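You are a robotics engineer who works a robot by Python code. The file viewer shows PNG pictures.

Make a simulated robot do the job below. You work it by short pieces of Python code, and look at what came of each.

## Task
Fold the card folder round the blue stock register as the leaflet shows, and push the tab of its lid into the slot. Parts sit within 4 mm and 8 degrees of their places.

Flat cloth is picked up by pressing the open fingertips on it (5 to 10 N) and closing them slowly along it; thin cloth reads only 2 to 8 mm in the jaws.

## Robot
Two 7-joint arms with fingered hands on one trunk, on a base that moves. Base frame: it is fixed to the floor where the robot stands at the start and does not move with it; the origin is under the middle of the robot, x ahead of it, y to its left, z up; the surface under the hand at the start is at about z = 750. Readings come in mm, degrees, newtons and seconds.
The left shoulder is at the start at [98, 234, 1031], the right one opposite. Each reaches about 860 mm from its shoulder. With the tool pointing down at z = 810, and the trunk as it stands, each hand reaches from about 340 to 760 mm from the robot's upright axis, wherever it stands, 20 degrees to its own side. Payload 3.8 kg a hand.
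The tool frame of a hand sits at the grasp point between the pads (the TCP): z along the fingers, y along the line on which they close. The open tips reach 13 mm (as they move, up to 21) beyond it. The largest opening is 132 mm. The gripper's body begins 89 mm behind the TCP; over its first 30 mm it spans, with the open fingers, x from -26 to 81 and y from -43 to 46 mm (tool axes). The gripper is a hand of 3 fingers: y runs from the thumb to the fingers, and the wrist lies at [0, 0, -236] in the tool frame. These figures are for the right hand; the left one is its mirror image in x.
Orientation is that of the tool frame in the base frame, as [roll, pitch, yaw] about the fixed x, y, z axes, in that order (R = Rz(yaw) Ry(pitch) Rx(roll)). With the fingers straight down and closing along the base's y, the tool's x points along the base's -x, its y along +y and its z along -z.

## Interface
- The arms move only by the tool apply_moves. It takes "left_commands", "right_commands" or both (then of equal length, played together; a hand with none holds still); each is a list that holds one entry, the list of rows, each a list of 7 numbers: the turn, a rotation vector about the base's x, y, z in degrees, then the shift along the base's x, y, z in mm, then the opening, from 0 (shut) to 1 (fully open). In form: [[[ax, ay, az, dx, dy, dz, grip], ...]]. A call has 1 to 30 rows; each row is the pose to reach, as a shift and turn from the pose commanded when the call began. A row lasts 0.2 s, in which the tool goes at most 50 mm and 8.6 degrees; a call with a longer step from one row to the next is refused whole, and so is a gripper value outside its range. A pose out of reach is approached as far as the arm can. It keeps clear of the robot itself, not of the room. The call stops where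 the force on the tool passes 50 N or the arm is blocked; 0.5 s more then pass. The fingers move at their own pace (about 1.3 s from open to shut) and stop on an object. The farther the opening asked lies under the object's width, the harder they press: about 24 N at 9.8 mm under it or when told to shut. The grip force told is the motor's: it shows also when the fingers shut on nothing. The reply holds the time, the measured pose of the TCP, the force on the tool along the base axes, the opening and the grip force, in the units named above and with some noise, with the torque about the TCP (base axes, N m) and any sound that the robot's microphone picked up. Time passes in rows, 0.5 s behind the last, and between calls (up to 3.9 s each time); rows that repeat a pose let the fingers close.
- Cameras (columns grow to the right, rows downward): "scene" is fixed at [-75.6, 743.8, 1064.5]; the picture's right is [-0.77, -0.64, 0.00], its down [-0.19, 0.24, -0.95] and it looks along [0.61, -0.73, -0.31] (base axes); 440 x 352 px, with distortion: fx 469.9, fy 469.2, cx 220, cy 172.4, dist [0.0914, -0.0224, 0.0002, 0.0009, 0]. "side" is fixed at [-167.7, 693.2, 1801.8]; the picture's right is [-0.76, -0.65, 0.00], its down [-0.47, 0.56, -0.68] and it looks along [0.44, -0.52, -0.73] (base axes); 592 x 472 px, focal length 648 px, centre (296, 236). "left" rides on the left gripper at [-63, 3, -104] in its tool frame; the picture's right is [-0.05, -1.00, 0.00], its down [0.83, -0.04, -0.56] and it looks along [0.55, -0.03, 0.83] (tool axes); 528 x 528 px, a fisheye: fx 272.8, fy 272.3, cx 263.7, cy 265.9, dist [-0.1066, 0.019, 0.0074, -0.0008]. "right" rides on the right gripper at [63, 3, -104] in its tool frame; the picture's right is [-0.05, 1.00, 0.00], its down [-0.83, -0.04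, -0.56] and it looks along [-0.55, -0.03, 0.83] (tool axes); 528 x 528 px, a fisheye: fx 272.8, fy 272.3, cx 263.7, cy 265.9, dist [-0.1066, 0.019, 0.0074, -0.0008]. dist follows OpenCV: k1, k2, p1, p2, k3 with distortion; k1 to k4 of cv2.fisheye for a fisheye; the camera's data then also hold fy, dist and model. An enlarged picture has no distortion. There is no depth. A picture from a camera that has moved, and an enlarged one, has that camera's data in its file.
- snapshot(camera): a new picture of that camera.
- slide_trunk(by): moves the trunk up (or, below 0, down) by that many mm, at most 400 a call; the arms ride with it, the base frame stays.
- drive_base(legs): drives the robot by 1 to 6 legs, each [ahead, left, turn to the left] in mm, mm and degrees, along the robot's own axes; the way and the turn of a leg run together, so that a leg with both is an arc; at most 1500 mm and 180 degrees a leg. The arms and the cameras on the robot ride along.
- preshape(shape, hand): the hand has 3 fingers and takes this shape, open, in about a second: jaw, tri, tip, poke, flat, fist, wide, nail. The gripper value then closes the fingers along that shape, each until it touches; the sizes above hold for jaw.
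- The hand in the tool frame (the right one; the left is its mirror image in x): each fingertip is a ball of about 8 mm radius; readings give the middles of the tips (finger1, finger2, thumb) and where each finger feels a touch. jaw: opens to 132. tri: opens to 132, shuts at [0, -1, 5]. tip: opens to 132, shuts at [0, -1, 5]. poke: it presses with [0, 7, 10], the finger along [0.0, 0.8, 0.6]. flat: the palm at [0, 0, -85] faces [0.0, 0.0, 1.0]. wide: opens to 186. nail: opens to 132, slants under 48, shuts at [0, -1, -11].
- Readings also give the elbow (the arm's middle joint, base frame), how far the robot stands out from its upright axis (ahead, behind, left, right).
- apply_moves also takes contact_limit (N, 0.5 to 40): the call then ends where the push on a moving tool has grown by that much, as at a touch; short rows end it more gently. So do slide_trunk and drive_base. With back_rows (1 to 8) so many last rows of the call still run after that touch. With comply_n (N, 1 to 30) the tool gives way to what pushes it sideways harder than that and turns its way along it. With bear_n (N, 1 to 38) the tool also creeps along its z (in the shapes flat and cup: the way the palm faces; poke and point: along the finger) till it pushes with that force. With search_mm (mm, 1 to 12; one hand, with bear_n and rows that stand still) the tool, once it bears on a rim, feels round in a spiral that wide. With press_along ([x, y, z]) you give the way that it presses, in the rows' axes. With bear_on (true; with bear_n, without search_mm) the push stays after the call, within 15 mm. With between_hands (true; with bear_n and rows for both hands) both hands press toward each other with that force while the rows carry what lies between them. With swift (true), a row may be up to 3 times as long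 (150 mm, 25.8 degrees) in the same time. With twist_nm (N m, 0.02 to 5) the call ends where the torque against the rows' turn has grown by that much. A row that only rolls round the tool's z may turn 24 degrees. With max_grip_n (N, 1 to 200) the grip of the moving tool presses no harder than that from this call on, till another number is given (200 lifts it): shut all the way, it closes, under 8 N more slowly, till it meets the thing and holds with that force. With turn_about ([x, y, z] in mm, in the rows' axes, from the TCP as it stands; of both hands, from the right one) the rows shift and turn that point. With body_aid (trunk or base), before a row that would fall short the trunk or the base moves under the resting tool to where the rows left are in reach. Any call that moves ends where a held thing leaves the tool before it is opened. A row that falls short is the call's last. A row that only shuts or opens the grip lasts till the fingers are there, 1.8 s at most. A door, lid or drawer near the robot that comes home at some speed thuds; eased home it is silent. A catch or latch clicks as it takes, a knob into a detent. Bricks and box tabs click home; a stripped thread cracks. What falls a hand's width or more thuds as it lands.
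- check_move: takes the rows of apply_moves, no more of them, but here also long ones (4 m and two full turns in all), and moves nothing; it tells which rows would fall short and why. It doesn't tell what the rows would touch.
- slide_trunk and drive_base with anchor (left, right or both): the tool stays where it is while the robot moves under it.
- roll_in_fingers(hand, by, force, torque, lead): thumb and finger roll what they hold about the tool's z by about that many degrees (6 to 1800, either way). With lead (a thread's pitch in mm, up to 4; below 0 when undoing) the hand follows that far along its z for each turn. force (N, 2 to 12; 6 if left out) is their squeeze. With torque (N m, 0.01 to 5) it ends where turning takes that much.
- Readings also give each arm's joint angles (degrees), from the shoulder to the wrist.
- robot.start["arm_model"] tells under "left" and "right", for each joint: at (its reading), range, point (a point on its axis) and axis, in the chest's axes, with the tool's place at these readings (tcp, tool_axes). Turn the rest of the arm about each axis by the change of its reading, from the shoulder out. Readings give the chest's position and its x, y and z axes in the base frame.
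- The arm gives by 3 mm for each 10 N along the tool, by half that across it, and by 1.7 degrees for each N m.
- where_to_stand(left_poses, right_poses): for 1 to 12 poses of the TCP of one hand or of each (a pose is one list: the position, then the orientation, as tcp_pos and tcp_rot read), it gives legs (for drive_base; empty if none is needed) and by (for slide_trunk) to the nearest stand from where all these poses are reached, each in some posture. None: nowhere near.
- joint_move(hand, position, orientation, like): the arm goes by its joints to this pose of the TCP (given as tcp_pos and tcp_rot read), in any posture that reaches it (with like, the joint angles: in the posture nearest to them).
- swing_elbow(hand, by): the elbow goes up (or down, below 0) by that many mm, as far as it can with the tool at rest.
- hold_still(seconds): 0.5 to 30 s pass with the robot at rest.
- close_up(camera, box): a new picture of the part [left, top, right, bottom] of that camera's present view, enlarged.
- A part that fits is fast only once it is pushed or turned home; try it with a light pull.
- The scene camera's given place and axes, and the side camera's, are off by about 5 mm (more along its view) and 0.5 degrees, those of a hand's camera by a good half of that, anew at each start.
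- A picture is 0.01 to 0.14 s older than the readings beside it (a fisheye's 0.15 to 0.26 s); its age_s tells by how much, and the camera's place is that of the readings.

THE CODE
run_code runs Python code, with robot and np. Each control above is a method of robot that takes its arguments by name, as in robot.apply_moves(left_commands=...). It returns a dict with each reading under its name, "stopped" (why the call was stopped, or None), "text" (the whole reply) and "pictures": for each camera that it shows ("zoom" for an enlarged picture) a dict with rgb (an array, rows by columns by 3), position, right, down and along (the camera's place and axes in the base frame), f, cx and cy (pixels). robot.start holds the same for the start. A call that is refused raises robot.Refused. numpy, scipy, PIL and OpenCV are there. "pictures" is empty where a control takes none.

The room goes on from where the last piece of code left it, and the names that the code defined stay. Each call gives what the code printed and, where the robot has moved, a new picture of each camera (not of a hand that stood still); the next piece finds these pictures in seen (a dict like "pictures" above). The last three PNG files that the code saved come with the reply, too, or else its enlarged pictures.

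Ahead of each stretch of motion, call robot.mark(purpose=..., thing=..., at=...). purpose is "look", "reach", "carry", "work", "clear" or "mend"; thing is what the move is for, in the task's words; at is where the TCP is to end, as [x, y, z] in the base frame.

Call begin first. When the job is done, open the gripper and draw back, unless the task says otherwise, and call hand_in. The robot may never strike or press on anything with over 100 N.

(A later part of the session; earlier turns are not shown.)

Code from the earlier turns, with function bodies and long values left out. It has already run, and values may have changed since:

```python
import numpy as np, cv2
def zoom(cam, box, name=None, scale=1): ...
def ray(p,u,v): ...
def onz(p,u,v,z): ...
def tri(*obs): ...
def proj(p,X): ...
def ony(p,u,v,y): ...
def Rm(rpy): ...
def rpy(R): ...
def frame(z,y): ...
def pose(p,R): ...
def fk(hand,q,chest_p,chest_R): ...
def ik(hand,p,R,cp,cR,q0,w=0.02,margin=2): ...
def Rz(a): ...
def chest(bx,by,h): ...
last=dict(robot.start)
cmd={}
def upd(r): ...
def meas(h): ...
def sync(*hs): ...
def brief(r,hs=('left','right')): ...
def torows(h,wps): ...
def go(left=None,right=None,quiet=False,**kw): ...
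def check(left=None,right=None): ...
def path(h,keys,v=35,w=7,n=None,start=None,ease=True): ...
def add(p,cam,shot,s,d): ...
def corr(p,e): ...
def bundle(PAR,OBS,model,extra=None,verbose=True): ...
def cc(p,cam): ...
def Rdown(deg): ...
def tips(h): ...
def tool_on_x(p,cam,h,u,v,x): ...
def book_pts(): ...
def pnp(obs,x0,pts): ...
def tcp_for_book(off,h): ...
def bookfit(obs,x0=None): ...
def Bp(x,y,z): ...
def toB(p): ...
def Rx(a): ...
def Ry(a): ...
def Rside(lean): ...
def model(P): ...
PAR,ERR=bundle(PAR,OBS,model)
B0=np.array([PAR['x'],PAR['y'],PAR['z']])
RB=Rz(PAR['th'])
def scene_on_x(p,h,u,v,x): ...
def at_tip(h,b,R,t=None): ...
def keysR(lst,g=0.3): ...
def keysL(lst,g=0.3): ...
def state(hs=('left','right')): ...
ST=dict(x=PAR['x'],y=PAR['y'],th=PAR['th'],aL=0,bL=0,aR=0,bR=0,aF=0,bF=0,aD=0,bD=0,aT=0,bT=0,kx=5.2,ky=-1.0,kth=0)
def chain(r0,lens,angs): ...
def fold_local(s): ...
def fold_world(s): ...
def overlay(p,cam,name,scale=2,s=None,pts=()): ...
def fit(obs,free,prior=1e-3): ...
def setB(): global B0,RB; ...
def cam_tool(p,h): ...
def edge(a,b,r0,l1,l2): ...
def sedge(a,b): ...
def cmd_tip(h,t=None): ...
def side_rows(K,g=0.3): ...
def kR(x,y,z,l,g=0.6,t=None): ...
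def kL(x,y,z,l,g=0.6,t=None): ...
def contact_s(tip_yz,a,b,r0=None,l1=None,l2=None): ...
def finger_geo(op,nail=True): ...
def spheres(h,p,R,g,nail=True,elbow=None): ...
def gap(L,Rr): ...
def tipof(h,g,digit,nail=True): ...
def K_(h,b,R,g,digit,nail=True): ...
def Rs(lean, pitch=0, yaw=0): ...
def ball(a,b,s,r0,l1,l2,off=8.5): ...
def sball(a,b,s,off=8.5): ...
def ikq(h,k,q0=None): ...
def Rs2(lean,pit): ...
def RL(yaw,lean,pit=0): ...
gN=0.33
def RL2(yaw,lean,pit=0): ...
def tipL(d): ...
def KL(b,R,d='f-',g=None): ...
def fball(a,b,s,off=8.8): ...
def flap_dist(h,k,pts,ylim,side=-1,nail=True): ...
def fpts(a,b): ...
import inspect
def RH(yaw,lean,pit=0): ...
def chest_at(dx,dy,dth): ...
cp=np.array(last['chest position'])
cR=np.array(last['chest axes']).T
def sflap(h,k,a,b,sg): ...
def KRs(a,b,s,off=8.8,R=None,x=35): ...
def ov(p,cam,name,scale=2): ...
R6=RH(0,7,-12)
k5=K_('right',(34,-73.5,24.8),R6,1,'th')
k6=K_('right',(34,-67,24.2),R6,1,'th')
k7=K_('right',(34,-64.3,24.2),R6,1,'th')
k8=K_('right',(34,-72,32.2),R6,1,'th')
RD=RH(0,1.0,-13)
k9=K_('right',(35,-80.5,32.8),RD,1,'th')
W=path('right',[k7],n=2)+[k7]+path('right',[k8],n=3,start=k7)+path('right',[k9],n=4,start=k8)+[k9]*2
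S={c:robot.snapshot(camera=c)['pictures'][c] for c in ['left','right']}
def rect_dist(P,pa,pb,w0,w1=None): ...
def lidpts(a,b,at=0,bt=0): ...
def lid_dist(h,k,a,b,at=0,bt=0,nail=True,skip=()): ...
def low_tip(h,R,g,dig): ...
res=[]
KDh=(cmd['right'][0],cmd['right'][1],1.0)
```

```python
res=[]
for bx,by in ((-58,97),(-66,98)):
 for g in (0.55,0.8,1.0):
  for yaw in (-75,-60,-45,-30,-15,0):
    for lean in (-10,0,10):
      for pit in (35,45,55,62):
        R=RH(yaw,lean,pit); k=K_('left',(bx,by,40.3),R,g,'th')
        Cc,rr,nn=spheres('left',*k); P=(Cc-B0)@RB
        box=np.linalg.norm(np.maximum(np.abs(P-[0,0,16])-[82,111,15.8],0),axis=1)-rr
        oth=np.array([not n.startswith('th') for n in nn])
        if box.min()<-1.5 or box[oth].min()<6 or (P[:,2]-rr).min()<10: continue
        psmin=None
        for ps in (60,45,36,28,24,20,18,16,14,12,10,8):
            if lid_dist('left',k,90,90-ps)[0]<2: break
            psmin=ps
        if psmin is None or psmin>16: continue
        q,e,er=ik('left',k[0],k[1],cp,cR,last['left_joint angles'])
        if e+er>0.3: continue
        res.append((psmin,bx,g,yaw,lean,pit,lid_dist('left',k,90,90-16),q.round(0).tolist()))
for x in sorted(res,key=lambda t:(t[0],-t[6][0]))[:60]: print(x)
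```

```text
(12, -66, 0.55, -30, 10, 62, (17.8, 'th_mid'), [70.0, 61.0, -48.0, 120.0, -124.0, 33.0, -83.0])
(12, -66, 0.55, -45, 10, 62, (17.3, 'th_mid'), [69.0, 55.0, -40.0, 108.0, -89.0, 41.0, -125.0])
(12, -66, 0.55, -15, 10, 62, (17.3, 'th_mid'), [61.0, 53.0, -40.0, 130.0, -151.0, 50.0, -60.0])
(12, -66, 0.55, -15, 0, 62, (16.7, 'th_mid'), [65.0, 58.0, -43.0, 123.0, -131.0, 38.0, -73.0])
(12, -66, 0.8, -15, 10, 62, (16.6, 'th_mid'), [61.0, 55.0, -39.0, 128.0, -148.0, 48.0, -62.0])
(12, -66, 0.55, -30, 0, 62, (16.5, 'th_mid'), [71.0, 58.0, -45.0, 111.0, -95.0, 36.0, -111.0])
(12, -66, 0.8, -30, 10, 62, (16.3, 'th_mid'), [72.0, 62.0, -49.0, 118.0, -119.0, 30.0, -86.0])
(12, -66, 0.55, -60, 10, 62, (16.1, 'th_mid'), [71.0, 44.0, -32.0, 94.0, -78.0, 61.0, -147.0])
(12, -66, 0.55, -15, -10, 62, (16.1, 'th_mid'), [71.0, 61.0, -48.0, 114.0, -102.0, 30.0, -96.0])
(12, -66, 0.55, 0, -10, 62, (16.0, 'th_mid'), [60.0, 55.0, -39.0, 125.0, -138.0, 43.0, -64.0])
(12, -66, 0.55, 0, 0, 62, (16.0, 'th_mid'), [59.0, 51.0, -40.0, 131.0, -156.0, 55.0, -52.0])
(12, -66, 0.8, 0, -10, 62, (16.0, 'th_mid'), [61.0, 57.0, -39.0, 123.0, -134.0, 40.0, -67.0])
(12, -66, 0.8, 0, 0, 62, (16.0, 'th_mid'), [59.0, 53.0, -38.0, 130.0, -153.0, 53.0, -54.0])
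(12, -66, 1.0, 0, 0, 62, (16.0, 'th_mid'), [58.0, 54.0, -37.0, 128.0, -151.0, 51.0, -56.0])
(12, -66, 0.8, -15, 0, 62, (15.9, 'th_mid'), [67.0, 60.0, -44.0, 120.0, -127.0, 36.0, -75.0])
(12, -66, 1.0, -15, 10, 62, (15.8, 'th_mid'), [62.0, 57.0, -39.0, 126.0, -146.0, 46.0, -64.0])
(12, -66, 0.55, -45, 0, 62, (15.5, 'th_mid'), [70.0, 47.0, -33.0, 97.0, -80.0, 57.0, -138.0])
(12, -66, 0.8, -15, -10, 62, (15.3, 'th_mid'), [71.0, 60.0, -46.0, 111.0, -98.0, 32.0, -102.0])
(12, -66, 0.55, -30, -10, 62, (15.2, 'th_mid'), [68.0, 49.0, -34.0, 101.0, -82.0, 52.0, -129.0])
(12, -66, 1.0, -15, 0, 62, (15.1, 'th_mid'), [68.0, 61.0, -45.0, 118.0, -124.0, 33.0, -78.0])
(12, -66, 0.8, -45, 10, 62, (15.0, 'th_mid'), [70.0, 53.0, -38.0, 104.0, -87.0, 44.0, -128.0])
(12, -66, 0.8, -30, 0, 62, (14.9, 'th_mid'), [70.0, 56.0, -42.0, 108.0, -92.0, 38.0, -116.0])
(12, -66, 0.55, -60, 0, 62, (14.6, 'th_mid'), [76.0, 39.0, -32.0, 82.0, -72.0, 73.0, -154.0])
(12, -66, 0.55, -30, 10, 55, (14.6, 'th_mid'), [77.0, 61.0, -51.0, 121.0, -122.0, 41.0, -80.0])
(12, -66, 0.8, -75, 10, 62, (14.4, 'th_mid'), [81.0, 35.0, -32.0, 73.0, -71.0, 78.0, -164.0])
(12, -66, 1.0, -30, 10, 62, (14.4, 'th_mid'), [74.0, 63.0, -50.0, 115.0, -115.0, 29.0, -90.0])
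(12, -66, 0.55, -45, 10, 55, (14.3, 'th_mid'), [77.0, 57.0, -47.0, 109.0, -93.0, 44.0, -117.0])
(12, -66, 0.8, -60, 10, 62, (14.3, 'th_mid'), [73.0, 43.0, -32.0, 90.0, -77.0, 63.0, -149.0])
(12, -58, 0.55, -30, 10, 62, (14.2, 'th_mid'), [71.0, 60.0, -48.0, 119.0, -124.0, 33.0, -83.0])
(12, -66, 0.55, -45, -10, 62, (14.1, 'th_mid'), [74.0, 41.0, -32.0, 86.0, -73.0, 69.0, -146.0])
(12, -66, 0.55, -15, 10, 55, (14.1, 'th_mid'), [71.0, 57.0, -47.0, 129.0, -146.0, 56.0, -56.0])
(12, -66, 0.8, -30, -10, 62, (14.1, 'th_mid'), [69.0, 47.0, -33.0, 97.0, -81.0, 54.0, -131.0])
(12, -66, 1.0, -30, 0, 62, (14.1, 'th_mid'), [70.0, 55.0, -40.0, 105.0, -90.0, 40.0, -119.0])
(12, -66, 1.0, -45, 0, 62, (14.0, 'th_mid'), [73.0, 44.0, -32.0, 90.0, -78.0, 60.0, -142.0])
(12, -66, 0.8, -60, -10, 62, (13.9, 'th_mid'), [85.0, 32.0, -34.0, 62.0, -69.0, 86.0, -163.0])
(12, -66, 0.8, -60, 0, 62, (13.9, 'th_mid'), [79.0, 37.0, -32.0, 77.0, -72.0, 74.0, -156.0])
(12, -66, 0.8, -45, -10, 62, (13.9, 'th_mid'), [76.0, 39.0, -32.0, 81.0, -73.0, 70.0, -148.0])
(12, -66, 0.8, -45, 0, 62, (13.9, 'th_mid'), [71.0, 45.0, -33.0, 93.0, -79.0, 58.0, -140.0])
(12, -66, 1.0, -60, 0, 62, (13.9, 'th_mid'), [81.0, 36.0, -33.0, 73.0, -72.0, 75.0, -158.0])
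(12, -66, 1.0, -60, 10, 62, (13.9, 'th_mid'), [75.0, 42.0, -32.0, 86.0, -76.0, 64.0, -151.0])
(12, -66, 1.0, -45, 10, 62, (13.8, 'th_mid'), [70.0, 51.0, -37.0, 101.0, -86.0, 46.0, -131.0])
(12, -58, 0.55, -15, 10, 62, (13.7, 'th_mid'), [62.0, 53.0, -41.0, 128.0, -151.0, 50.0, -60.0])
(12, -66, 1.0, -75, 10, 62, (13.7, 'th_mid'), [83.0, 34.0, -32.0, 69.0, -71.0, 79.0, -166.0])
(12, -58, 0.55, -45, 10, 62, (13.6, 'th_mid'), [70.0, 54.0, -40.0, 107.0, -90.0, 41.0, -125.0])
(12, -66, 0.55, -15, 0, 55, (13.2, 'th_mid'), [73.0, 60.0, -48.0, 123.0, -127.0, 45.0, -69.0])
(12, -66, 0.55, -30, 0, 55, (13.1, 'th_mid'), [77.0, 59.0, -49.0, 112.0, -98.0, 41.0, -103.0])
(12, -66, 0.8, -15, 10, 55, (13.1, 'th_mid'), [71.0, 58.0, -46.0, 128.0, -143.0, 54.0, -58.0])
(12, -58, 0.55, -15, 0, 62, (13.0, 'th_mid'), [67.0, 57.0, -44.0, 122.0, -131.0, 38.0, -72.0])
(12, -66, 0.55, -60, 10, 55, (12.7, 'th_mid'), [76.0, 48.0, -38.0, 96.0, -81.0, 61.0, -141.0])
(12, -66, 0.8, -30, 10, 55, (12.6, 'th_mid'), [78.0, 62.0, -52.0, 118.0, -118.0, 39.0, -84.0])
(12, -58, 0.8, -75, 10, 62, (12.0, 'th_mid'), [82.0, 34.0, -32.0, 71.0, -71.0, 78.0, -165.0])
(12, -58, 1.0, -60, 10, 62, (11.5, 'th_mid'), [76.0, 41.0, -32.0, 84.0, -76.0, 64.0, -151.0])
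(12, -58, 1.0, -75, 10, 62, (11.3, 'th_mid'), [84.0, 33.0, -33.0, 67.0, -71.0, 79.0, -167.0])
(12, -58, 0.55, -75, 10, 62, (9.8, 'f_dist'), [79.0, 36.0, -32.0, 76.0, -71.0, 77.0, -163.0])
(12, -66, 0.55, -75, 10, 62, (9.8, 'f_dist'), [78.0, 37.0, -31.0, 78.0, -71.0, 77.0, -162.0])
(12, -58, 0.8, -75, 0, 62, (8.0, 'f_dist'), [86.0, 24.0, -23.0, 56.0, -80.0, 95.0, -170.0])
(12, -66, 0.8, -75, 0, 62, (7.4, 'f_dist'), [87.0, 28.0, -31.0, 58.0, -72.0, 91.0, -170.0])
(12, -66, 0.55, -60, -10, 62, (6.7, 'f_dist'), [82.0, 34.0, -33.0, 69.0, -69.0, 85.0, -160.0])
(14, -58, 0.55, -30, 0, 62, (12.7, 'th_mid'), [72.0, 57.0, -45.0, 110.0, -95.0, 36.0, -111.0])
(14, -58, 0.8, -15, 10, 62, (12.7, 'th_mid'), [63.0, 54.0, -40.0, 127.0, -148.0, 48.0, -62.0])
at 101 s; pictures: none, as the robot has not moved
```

```python
k10=K_('right',(35,-78,31.0),RH(0,0.3,-13),1,'th'); print(toB(k10[0]+k10[1]@tipof('right',1,'f-')))
def KF(a,b,s,pit,y=92,off=8.8,yaw=-25,lean=5):
    q=fball(a,b,s,off); return K_('left',(-q[0],y,q[1]),RH(yaw,lean,pit),0.6,'th')
pl,Rl=cmd['left']; L0=(pl,Rl,0.6)
ka=[K_('left',(-60,10,96),RH(-3,-22,17),0.6,'th'),K_('left',(-98,55,106),RH(-14,-9,23),0.6,'th'),K_('left',(-139,84,92),RH(-23,2,28),0.6,'th'),KF(32.7,46.8,24,30,off=13)]
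WL=[L0]*2+path('left',ka,v=30,w=7)
seq=[(36,50,25,31),(48,57,28,35),(66,64,32,41),(84,72,37,48),(91,81,41,53),(92,88.5,43,55)]
kb=[KF(*q) for q in seq]
WB=path('left',kb,n=14,start=WL[-1])
WR=path('right',[k10],n=2)
fp0=fpts(ST['aF'],ST['bF'])
for k in WL: print(toB(k[0]+k[1]@tipof('left',0.6,'th')).round(0),gap(k,k10),flap_dist('left',k,fp0,104))
for q,k in zip(seq,kb): print(q,toB(k[0]+k[1]@tipof('left',0.6,'th')).round(1),gap(k,k10),flap_dist('left',k,fpts(*q[:2]),106),ikq('left',k)[:3])
print(len(WL),len(WB)); check(left=WL+WB,right=WR);
```

```text
[46.8 70.6 28.6]
[-52.  -2.  80.] (37.9, 'th_prox', 'cam') {'f_prox': 40.3, 'f_mid': 42.8, 'box': 45.2, 'f_dist': 46.2}
[-52.  -2.  80.] (37.9, 'th_prox', 'cam') {'f_prox': 40.3, 'f_mid': 42.8, 'box': 45.2, 'f_dist': 46.2}
[-56.   4.  90.] (40.4, 'th_mid', 'cam') {'f_prox': 44.5, 'f_mid': 44.9, 'f_dist': 47.5, 'th_mid': 52.3}
[-69.  21. 102.] (53.7, 'th_mid', 'cam') {'th_dist': 44.1, 'f_dist': 45.8, 'f_mid': 46.0, 'th_mid': 47.0}
[-88.  43. 107.] (77.0, 'th_mid', 'cam') {'th_dist': 30.1, 'th_mid': 38.9, 'f_dist': 46.2, 'f_mid': 52.1}
[-110.   65.  103.] (107.4, 'th_mid', 'cam') {'th_dist': 12.6, 'th_mid': 29.0, 'f_dist': 53.1, 'th_prox': 59.3}
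[-137.   83.   95.] (141.2, 'f_dist', 'f_mid') {'th_dist': 10.9, 'th_mid': 31.0, 'f_dist': 62.2, 'th_prox': 62.2}
[-134.   88.   74.] (137.9, 'f_dist', 'f_mid') {'th_dist': 6.9, 'th_mid': 17.9, 'th_prox': 45.9, 'f_dist': 65.5}
[-128.   92.   58.] (133.8, 'f_dist', 'f_mid') {'th_dist': 3.6, 'th_mid': 11.3, 'th_prox': 31.9, 'palm': 66.1}
(36, 50, 25, 31) [-118.    92.    60.4] (127.2, 'f_dist', 'f_mid') {'th_dist': -0.7, 'th_mid': 9.7, 'th_prox': 31.3, 'palm': 65.3} (array([  95.,   63.,  -56.,  124., -107.,   69.,  -74.]), np.float64(0.0), np.float64(0.0))
(48, 57, 28, 35) [-100.1   92.    63.8] (111.0, 'th_dist', 'f_mid') {'th_dist': -0.9, 'th_mid': 16.2, 'th_prox': 41.3, 'f_dist': 67.7} (array([  93.,   62.,  -55.,  122., -108.,   65.,  -75.]), np.float64(0.0), np.float64(0.0))
(66, 64, 32, 41) [-77.5  92.   61.4] (88.6, 'th_dist', 'f_mid') {'th_dist': -1.0, 'th_mid': 20.3, 'th_prox': 51.9, 'f_dist': 63.7} (array([  90.,   61.,  -55.,  120., -112.,   58.,  -76.]), np.float64(0.0), np.float64(0.0))
(84, 72, 37, 48) [-59.8  92.   51.4] (70.2, 'th_dist', 'f_dist') {'th_dist': -0.9, 'th_mid': 17.7, 'th_prox': 46.5, 'f_dist': 62.8} (array([  85.,   60.,  -54.,  119., -116.,   50.,  -77.]), np.float64(0.0), np.float64(0.0))
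(91, 81, 41, 53) [-55.2  92.   43.4] (64.6, 'th_dist', 'f_dist') {'th_dist': -0.8, 'th_mid': 12.6, 'th_prox': 36.5, 'f_dist': 64.9} (array([  80.,   59.,  -52.,  118., -119.,   44.,  -79.]), np.float64(0.0), np.float64(0.0))
(92, 88.5, 43, 55) [-55.1  92.   39.5] (64.1, 'th_dist', 'f_dist') {'th_dist': -0.8, 'th_mid': 9.2, 'th_prox': 32.3, 'f_dist': 66.8} (array([  78.,   59.,  -52.,  118., -120.,   41.,  -79.]), np.float64(0.0), np.float64(0.0))
9 14
every row is in reach
left fingertips at the last pose, as now bent (base frame): [[548.0, -151.0, 804.0], [540.0, -140.0, 785.0], [469.0, -204.0, 791.0]]
right fingertips at the last pose, as now bent (base frame): [[525.0, -263.0, 783.0], [546.0, -274.0, 779.0], [461.0, -396.0, 782.0]]
at 101 s; pictures: scene, side
```

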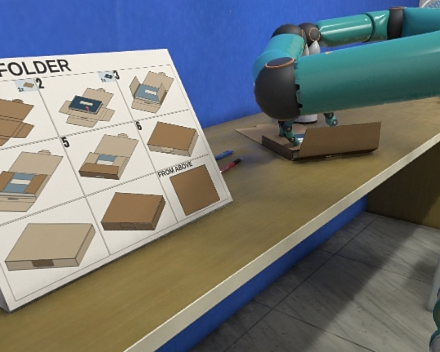

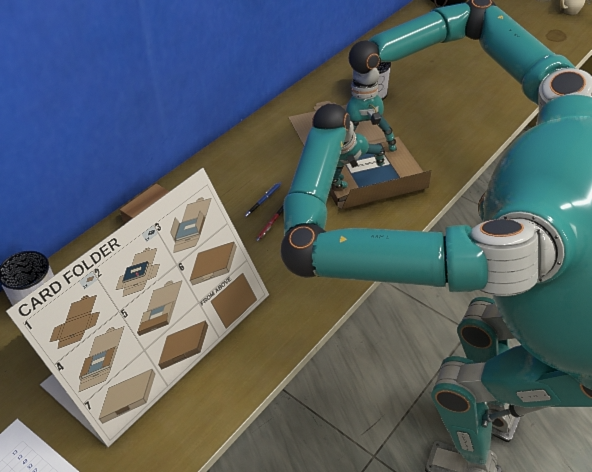

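```python
k10=K_('right',(35,-78,31.2),RH(0,0.5,-13),1,'th')
ka=[K_('left',(-60,10,97),RH(-3,-22,17),0.6,'th'),K_('left',(-100,55,111),RH(-14,-9,23),0.6,'th'),K_('left',(-143,84,94),RH(-23,2,28),0.6,'th'),KF(32.7,46.8,24,30,off=14)]
WL=[L0]*2+path('left',ka,v=28,w=7)
WB=path('left',kb,n=14,start=WL[-1]); WR=path('right',[k10],n=2)
print(len(WL),[list(flap_dist('left',k,fp0,104).values())[0] for k in WL])
robot.mark(purpose='work',thing='front flap of the card folder',at=WB[-1][0].tolist())
r=go(left=WL+WB+[WB[-1]]*2,right=WR); state()
S={c:robot.snapshot(camera=c)['pictures'][c] for c in ['left','right']}
ST.update(aR=90,bR=95,aL=91,bL=94,aF=90,bF=90)
ov(S['right'],'right','a.png'); ov(S['left'],'left','b.png')
z=zoom('scene',[250,100,390,180]); overlay(z,'scene','c.png',2)
```

```text
10 [40.3, 40.3, 43.4, 45.9, 36.6, 23.9, 11.9, 15.3, 8.3, 4.6]
t 106.0 stopped: None
  left [503.3, -171.3, 796.8] [175.5, 54.8, 124.9] F [0.3, 0.9, 3.3] open 80.6 gf 0.1 tips [[-12.4, 47.4, 6.3], [12.8, 48.0, 6.2], [0.0, -48.3, 4.0]] q [79.0, 59.6, -52.8, 118.0, -120.3, 40.8, -78.5]
  right [498.7, -332.5, 789.7] [179.2, -13.1, 149.6] F [-0.6, -1.1, 4.5] open 131.3 gf 0.1 tips [[12.2, 72.6, 5.9], [-12.0, 73.9, 5.1], [0.1, -74.2, 4.8]] q [108.4, 68.9, -75.4, 102.0, 105.2, -81.4, 9.5]
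  | left_touch: [-, -, [4.7, -53.9, 13.8]]
  | right_touch: [-, [-15.6, 79.7, 10.9], [-5.1, -80.2, 12.7]]
  | left joints allow a turn about the tool's z of: [160.0, -320.0]
  | right joints allow a turn about the tool's z of: [160.0, -180.0]
left tips(B) [array([-13.7, 177.4,  54.5]), array([-26.8, 184.1,  33.9]), array([-56.4,  91.8,  41.3])] F [0.3, 0.9, 3.3] T [-0.09, 0.11, -0.03]
right tips(B) [array([22.5, 69.2, 36.7]), array([46.2, 70.5, 32. ]), array([ 33.9, -77.6,  33. ])] F [-0.6, -1.1, 4.5] T [0.02, -0.11, -0.04]
at 106 s; pictures: scene, left, side, a.png, b.png, c.png
```

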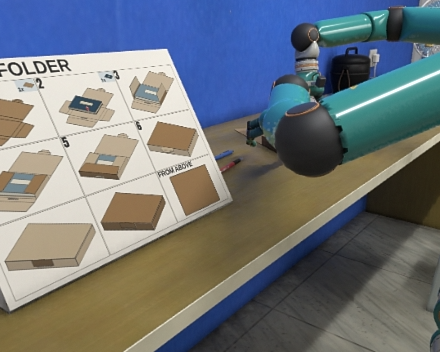

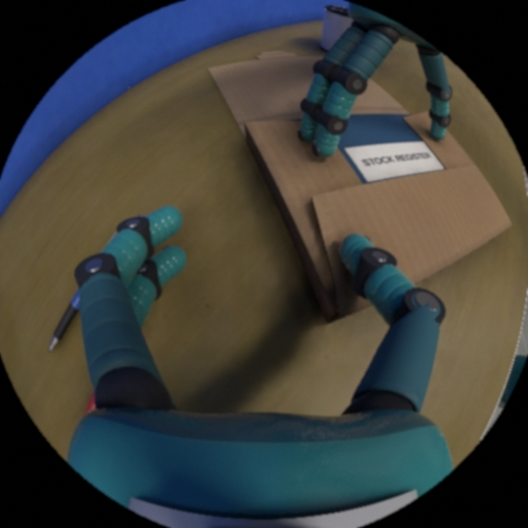

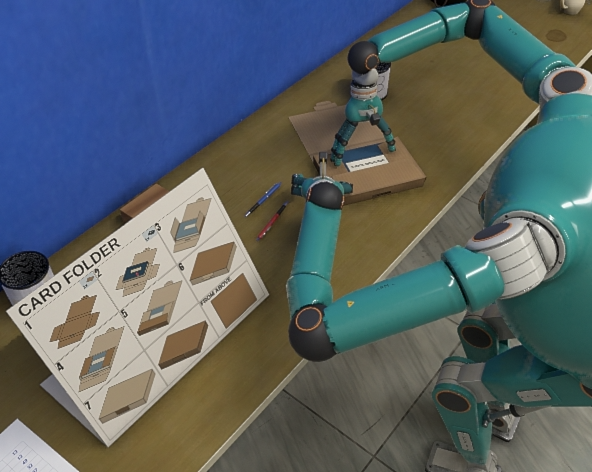

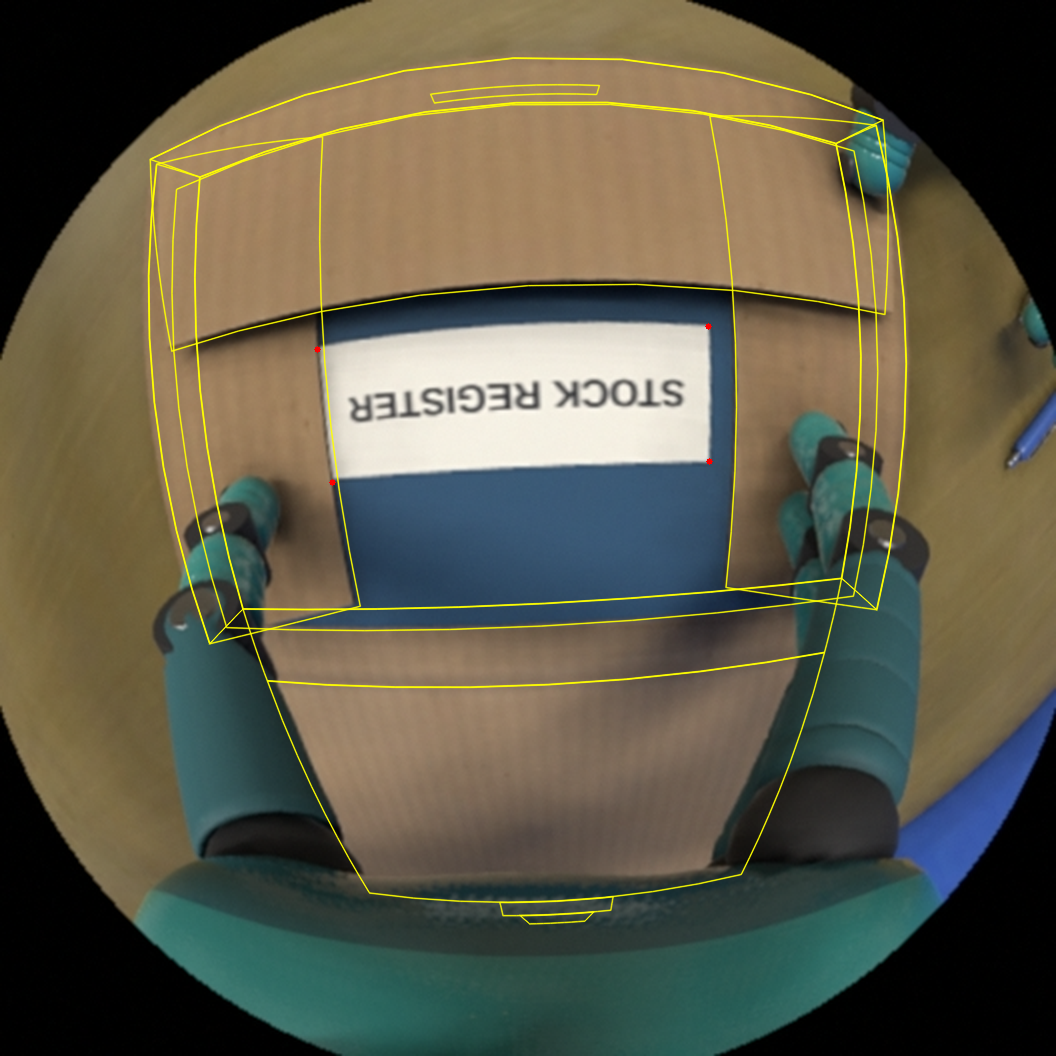

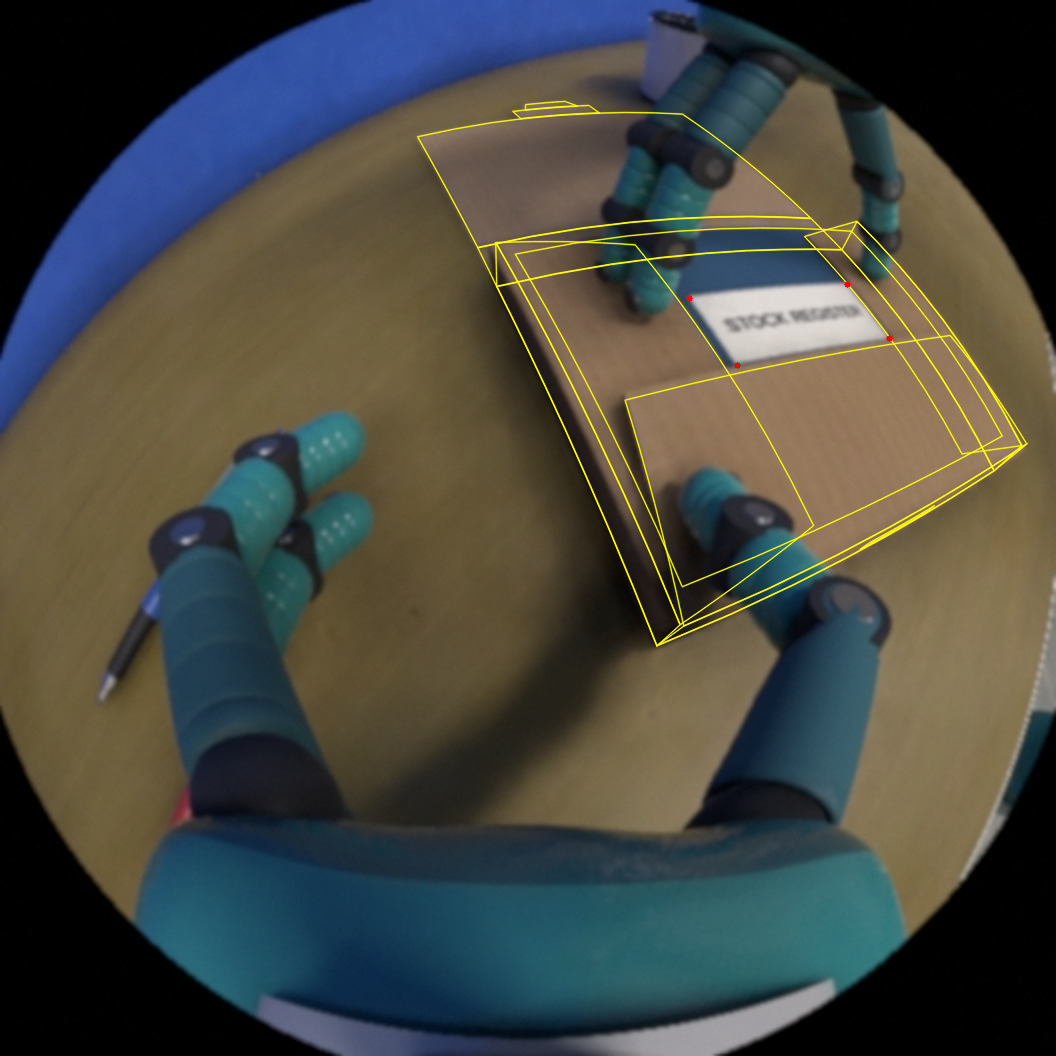

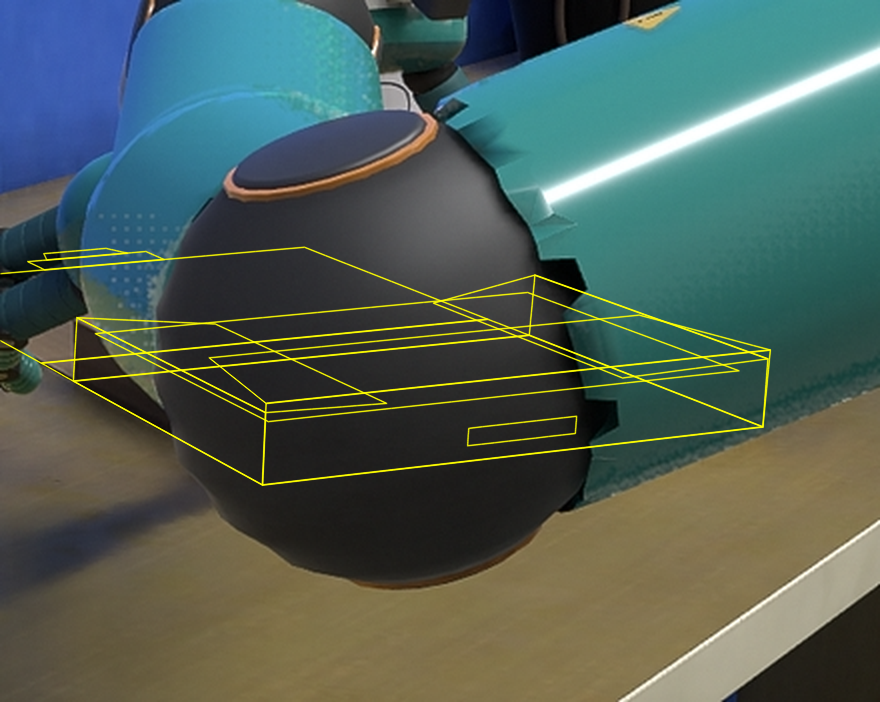

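```python
print('elbow',last['left_elbow'])
pl,Rl=cmd['left']; WL=path('left',[(pl+[0,0,-3.5],Rl,0.6)],n=2)
p0,R0=cmd['right']; RS=RH(90,7,0)
kr=[(p0+RB@[3,0,16],R0,1),K_('right',(120,-45,62),RH(30,3,-8),0.8,'th'),K_('right',(270,42,45),RH(80,7,0),gN,'th'),K_('right',(297,52,17),RS,gN,'th')]
WR=[(p0,R0,1)]*2+path('right',kr[:1],n=3)+path('right',kr[1:],v=35,w=8,start=kr[0])
for k in WR:
    Cc,rr,nn=spheres('right',*k); P=(Cc-B0)@RB
    box=np.linalg.norm(np.maximum(np.abs(P-[0,0,16])-[82,111,15.8],0),axis=1)-rr
    cup=np.hypot(np.maximum(np.linalg.norm(Cc[:,:2]-[670,-600],axis=1)-52,0),np.maximum(Cc[:,2]-862,0))-rr
    print(toB(k[0]+k[1]@tipof('right',k[2],'th')).round(0),round(k[2],2),'box',box.min().round(1),'table',(P[:,2]-rr).min().round(1),'cup',cup.min().round(0),'wall',(840-Cc[:,0]-rr).min().round(0),gap(WL[-1],k)[0])
check(left=WL,right=WR);
```

```text
elbow [200.4, 217.2, 918.4]
[ 35. -78.  31.] 1 box -8.5 table 20.8 cup 200.0 wall 251.0 64.1
[ 35. -78.  31.] 1 box -8.5 table 20.8 cup 200.0 wall 251.0 64.1
[ 36. -78.  37.] 1.0 box -5.7 table 26.1 cup 200.0 wall 250.0 65.2
[ 37. -78.  42.] 1.0 box -0.4 table 31.4 cup 201.0 wall 249.0 66.6
[ 38. -78.  47.] 1.0 box 5.0 table 36.8 cup 201.0 wall 248.0 68.3
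[ 42. -77.  49.] 0.99 box 6.9 table 38.7 cup 201.0 wall 247.0 68.8
[ 55. -73.  53.] 0.96 box 11.7 table 43.5 cup 200.0 wall 242.0 71.4
[ 75. -65.  57.] 0.91 box 16.7 table 48.5 cup 189.0 wall 233.0 77.8
[ 97. -56.  61.] 0.85 box 23.7 table 51.8 cup 171.0 wall 222.0 86.8
[119. -46.  62.] 0.8 box 25.8 table 53.0 cup 155.0 wall 211.0 97.9
[141. -32.  60.] 0.73 box 26.1 table 51.5 cup 138.0 wall 195.0 113.2
[166. -18.  58.] 0.66 box 27.0 table 48.6 cup 124.0 wall 175.0 132.7
[190.  -3.  53.] 0.59 box 32.9 table 44.4 cup 113.0 wall 152.0 154.5
[215.  11.  48.] 0.51 box 51.3 table 39.0 cup 109.0 wall 129.0 176.1
[238.  25.  41.] 0.44 box 76.0 table 32.4 cup 111.0 wall 105.0 193.7
[259.  37.  34.] 0.37 box 99.9 table 24.6 cup 97.0 wall 83.0 210.8
[280.  46.  38.] 0.33 box 109.6 table 29.0 cup 80.0 wall 63.0 220.2
[293.  50.  22.] 0.33 box 119.5 table 13.3 cup 71.0 wall 49.0 229.4
[297.  52.  17.] 0.33 box 122.3 table 8.0 cup 69.0 wall 44.0 232.8
right hand would fall short: row 19 (row 19: the arm is stretched; short by 9.0 mm and 2.0 degrees; the last pose is in reach with the trunk moved by -50.0 mm; with body_aid the robot looks for a place from which the rows are in reach)
left fingertips at the last pose, as now bent (base frame): [[548.0, -151.0, 801.0], [540.0, -139.0, 781.0], [469.0, -204.0, 787.0]]
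right fingertips at the last pose, as now bent (base frame): [[656.0, -374.0, 762.0], [668.0, -352.0, 764.0], [788.0, -437.0, 746.0]]
at 106 s; pictures: scene, side
```

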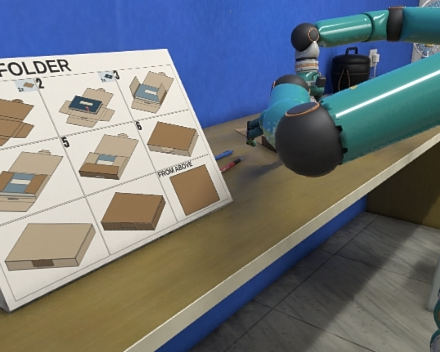

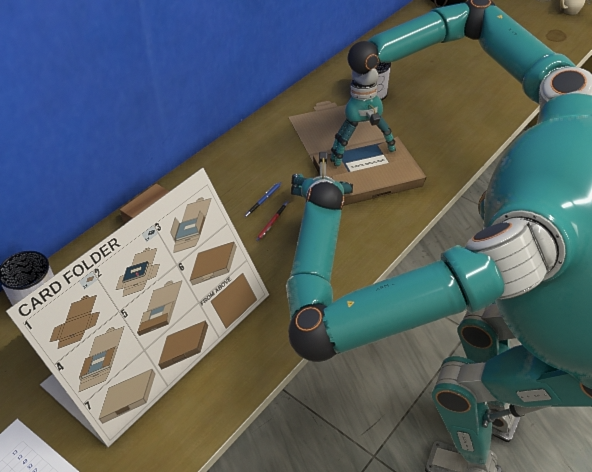

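```python
RS=RH(90,2.5,1.5)
def Kth(b,R,g=gN): return (Bp(*b)-R@np.array([0,-30.2,-12.0]),R,g)
kr=[(p0+RB@[3,0,16],R0,1),K_('right',(120,-45,62),RH(30,2,-8),0.8,'th',False),K_('right',(235,30,42),RH(76,2.5,0),0.42,'th',False),Kth((284,49,30),RS),Kth((292,50,15),RS)]
WR=[(p0,R0,1)]*2+path('right',kr[:1],n=3)+path('right',kr[1:],v=35,w=8,start=kr[0])
for k in WR[4:]:
    Cc,rr,nn=spheres('right',*k); P=(Cc-B0)@RB
    box=np.linalg.norm(np.maximum(np.abs(P-[0,0,16])-[82,111,15.8],0),axis=1)-rr
    print(toB(k[0]).round(0),round(k[2],2),'box',box.min().round(1),'table',(P[:,2]-rr).min().round(1))
check(left=WL,right=WR+[Kth((294,50,3),RS)]);
print(ikq('right',Kth((292,50,7),RS)))
```

```text
[39. -4. 52.] 1.0 box 5.0 table 36.8
[41. -3. 54.] 0.99 box 6.6 table 38.4
[48. -2. 57.] 0.96 box 11.0 table 42.8
[60.  1. 63.] 0.91 box 15.7 table 47.5
[73.  4. 67.] 0.86 box 21.5 table 51.2
[87.  7. 68.] 0.81 box 23.6 table 52.9
[102.  11.  68.] 0.75 box 23.9 table 52.3
[117.  16.  67.] 0.69 box 23.6 table 50.6
[134.  20.  64.] 0.63 box 22.8 table 48.0
[152.  26.  60.] 0.57 box 27.6 table 44.5
[171.  31.  56.] 0.5 box 42.1 table 40.2
[192.  37.  50.] 0.44 box 63.5 table 35.0
[218.  43.  42.] 0.39 box 87.1 table 26.6
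[247.  48.  25.] 0.34 box 103.1 table 26.2
[259.  50.  11.] 0.33 box 109.8 table 11.9
[261.  50.   4.] 0.33 box 110.8 table 5.5
every row is in reach
left fingertips at the last pose, as now bent (base frame): [[548.0, -151.0, 801.0], [540.0, -139.0, 781.0], [469.0, -204.0, 787.0]]
right fingertips at the last pose, as now bent (base frame): [[653.0, -374.0, 739.0], [665.0, -353.0, 741.0], [786.0, -438.0, 734.0]]
(array([ 111.,   47.,  -79.,   37.,   97.,  -84., -123.]), np.float64(0.0), np.float64(0.0), array([271.,  44., 232.]))
at 106 s; pictures: scene, side
```

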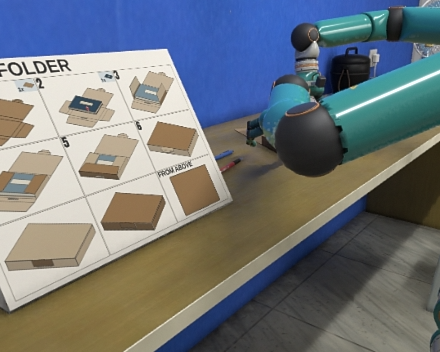

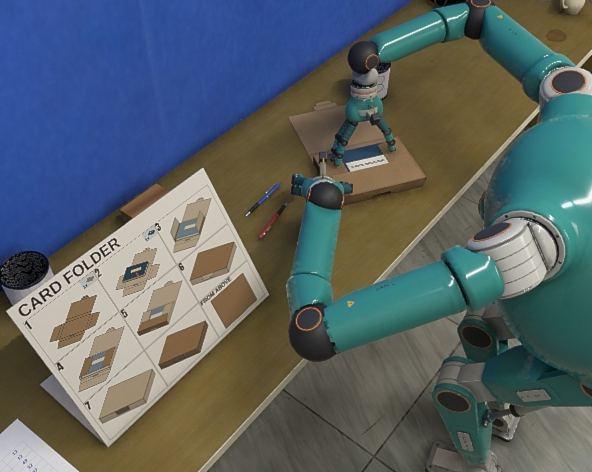

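```python
kr=[(p0+RB@[3,0,16],R0,1),K_('right',(120,-45,62),RH(30,2,-8),0.72,'th',False),(Bp(190,36,48),RH(76,2.5,0),gN),Kth((282,49,32),RS),Kth((292,50,15),RS)]
WR=[(p0,R0,1)]*2+path('right',kr[:1],n=3)+path('right',kr[1:],v=35,w=8,start=kr[0])
print([(toB(k[0])[2].round(0),round(k[2],2)) for k in WR])
robot.mark(purpose='reach',thing='lid of the card folder',at=WR[-1][0].tolist())
r=go(left=WL,right=WR+[WR[-1]]*1); state()
S={c:robot.snapshot(camera=c)['pictures'][c] for c in ['left','right']}
ST.update(bR=88,bL=87)
ov(S['right'],'right','a.png'); ov(S['left'],'left','b.png')
z=zoom('side',[270,60,440,220]); overlay(z,'side','c.png',2)
```

```text
[(np.float64(36.0), 1), (np.float64(36.0), 1), (np.float64(42.0), np.float64(1.0)), (np.float64(47.0), np.float64(1.0)), (np.float64(52.0), np.float64(1.0)), (np.float64(54.0), np.float64(0.99)), (np.float64(57.0), np.float64(0.94)), (np.float64(63.0), np.float64(0.88)), (np.float64(67.0), np.float64(0.8)), (np.float64(68.0), np.float64(0.73)), (np.float64(68.0), np.float64(0.66)), (np.float64(66.0), np.float64(0.6)), (np.float64(63.0), np.float64(0.53)), (np.float64(59.0), np.float64(0.47)), (np.float64(54.0), np.float64(0.4)), (np.float64(49.0), np.float64(0.34)), (np.float64(40.0), np.float64(0.33)), (np.float64(25.0), np.float64(0.33)), (np.float64(11.0), np.float64(0.33)), (np.float64(4.0), np.float64(0.33))]
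t 110.6 stopped: None
  left [502.7, -171.4, 795.1] [175.5, 55.3, 125.1] F [-0.1, 0.9, 4.5] open 81.2 gf 0.1 tips [[-12.4, 47.4, 6.3], [12.8, 48.0, 6.2], [-0.5, -49.4, 4.3]] q [78.5, 59.8, -52.5, 118.3, -120.7, 40.1, -78.5]
  right [722.3, -399.8, 755.6] [177.5, 1.6, -120.4] F [0.8, 0.0, -0.1] open 41.7 gf 0.1 tips [[12.1, 30.0, -10.7], [-12.2, 30.1, -11.3], [-1.2, -29.9, -11.3]] q [110.0, 47.1, -73.8, 37.0, 93.3, -86.4, -122.9]
  | left_touch: [-, -, [4.9, -55.4, 12.6]]
  | left joints allow a turn about the tool's z of: [150.0, -320.0]
  | right joints allow a turn about the tool's z of: [290.0, -50.0]
left tips(B) [array([-14.4, 177.2,  52.8]), array([-27.3, 183.7,  32.2]), array([-56.5,  90.2,  39.9])] F [-0.1, 0.9, 4.5] T [-0.15, 0.18, -0.03]
right tips(B) [array([232.8,  39.1,  16.3]), array([232.8,  63.3,  17.5]), array([292.7,  52.4,  14.6])] F [0.8, 0.0, -0.1] T [0.03, 0.0, 0.01]
at 111 s; pictures: scene, right, side, a.png, b.png, c.png
```

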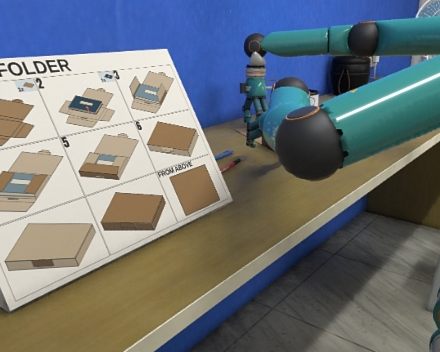

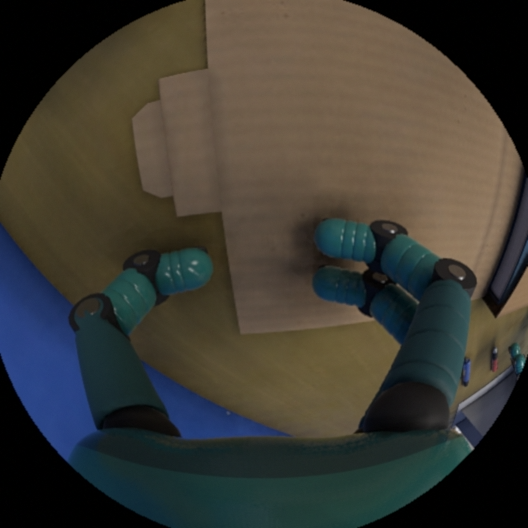

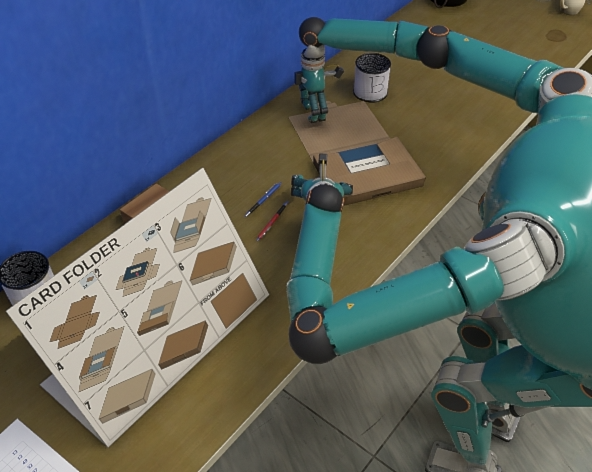

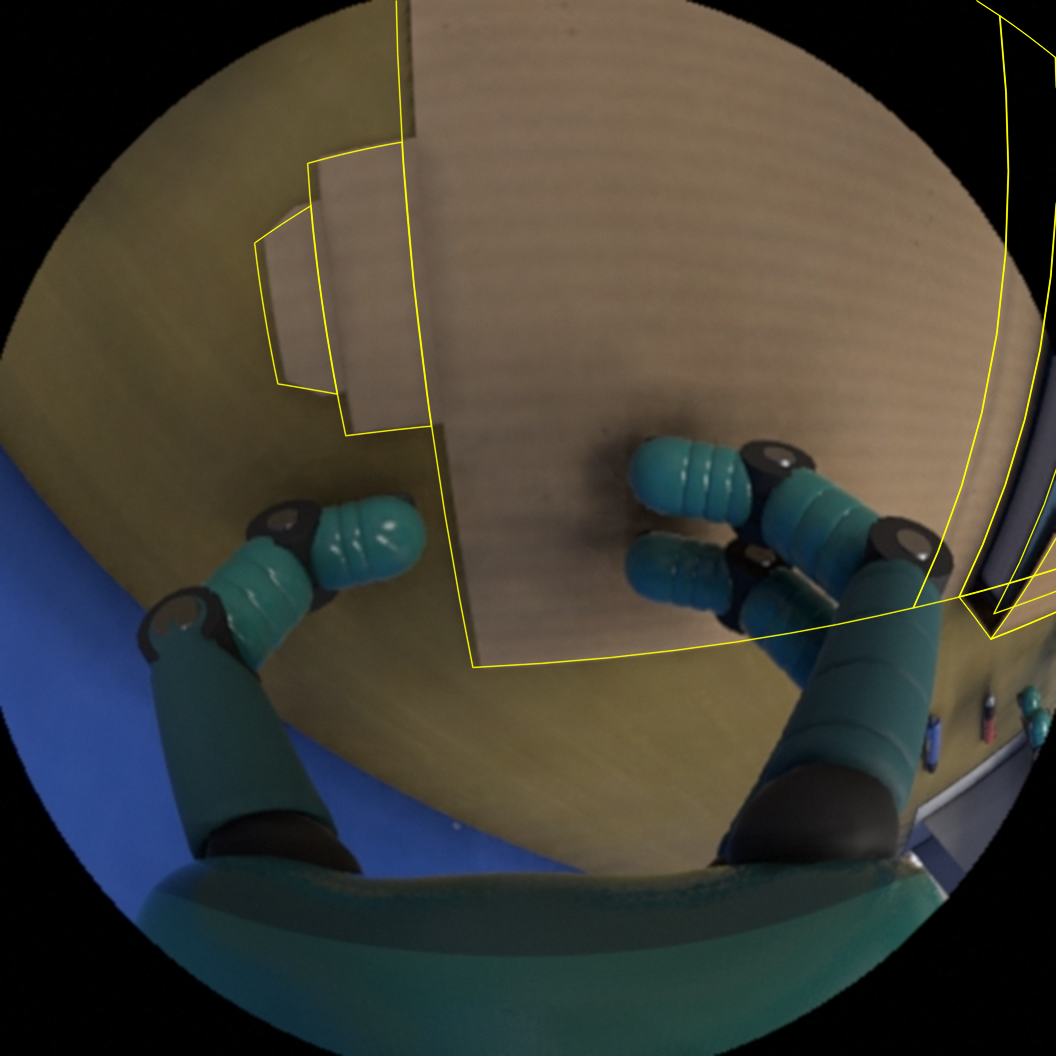

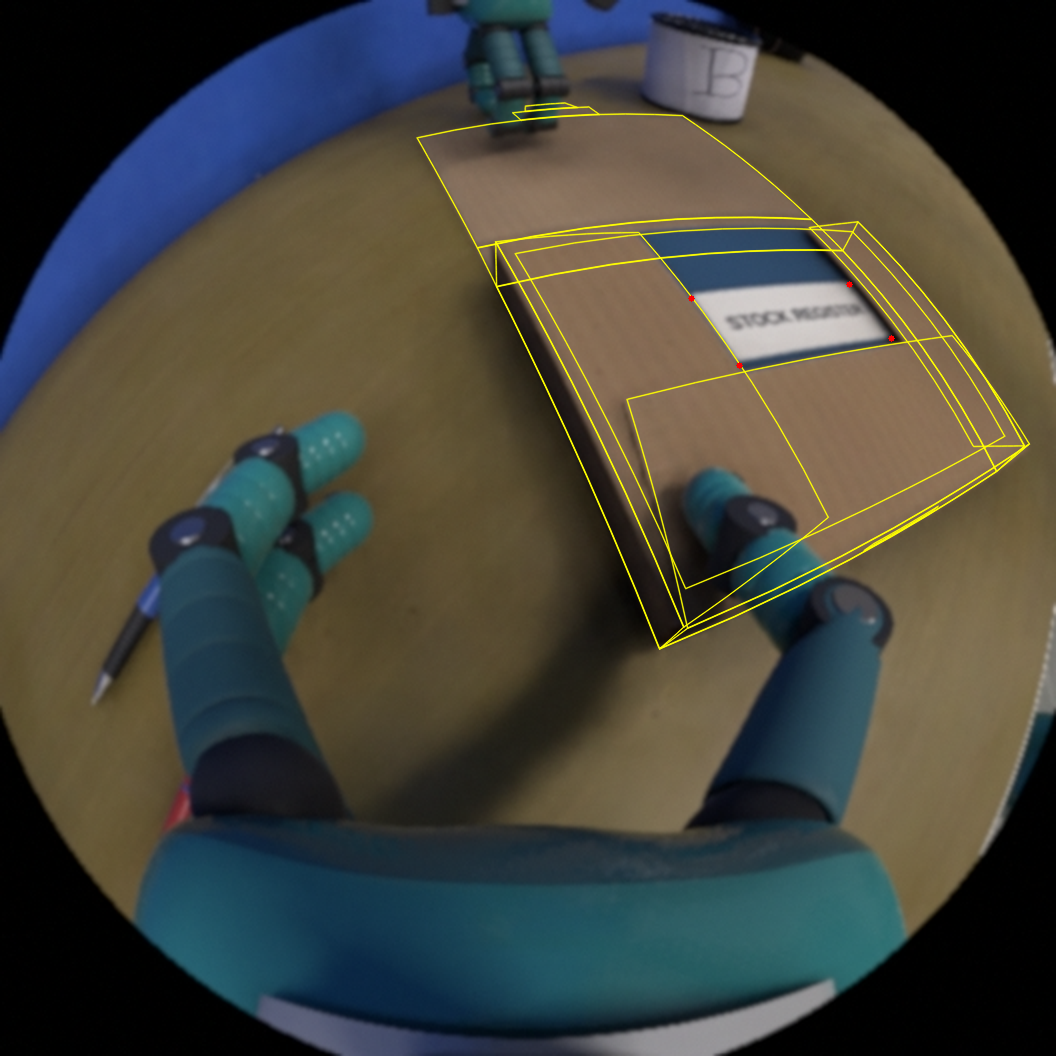

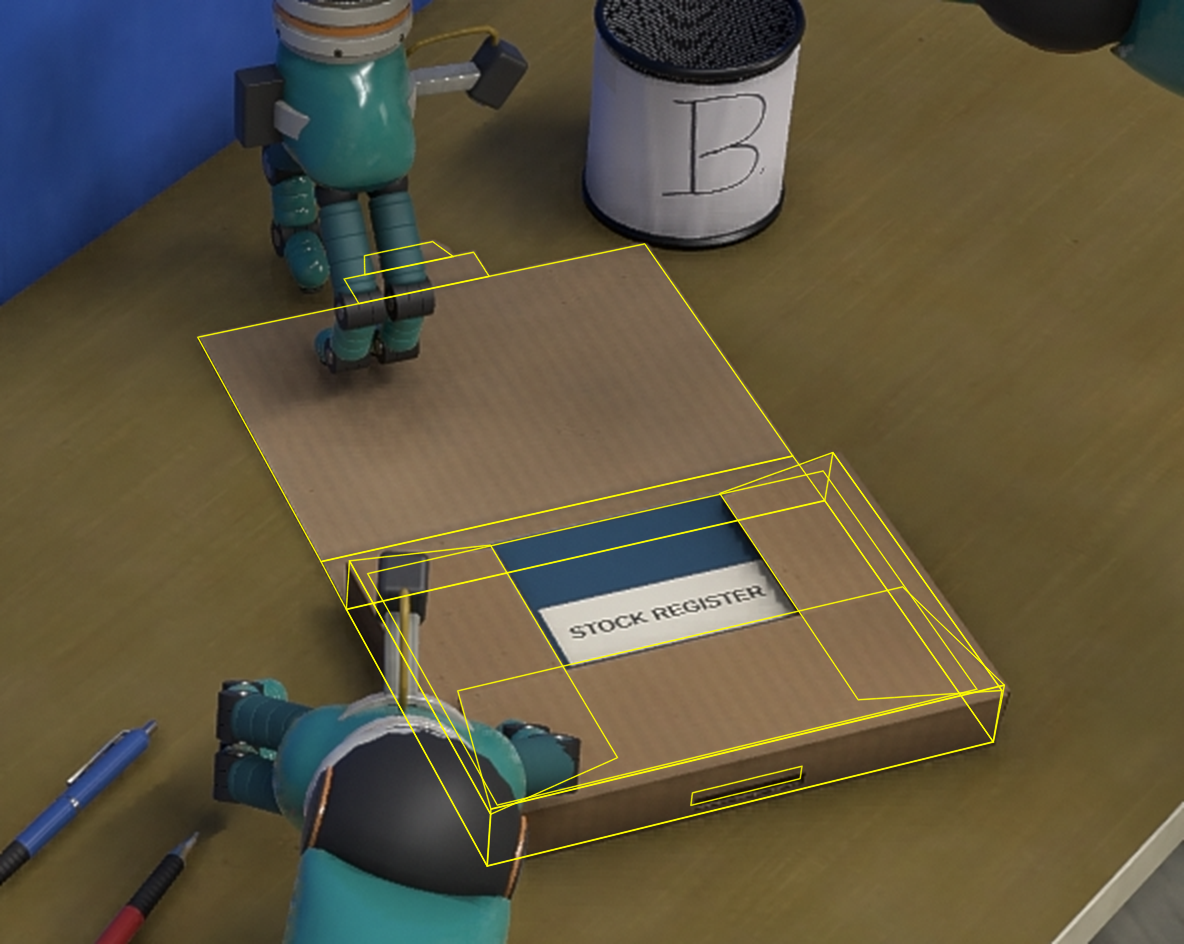

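```python
C=cc(S['right'],'right'); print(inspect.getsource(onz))
for n,uv in dict(D_l=(481,667),T0_l=(442,424),T0_r=(415,137),T1_l=(353,434),T1_r=(319,163),G1_l=(283,383),G1_r=(265,241),e=(460,540)).items():
    print(n,toB(onz(C,np.array(uv)/2,751.8)).round(1))
from scipy.optimize import minimize
def simlid(Fr,k=2.4,mass=0.17,ths=np.arange(2,100,6)):
    My=25*k; out=[]; x=np.array([0.,0.])
    def E(t): t=abs(t); return 0.5*k*t*t if t<25 else 0.5*k*625+My*(t-25)+0.125*k*(t-25)**2
    for th in ths:
        def f(v):
            c=np.array(lidpts(*v)); e=c[2]-c[0]
            return np.radians(E(v[0])+E(v[1]))+mass*0.5*(c[1][1]+c[2][1])+Fr*np.linalg.norm(e)+5*(np.degrees(np.arctan2(e[1],e[0]))-th)**2
        x=minimize(f,x+[1,3],bounds=[(0,91),(0,120)]).x; c=np.array(lidpts(*x)); out.append((th,*x.round(0),np.linalg.norm(c[2]-c[0]).round(1)))
    return out
for Fr in (1,1.5,2,3): print(Fr,[tuple(map(float,o)) for o in simlid(Fr)][::2])
```

```text
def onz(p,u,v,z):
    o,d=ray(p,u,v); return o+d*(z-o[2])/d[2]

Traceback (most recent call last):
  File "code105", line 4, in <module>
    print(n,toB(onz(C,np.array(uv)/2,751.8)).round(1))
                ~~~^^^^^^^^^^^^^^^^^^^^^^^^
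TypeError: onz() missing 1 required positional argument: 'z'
at 111 s; pictures: none, as the robot has not moved
```

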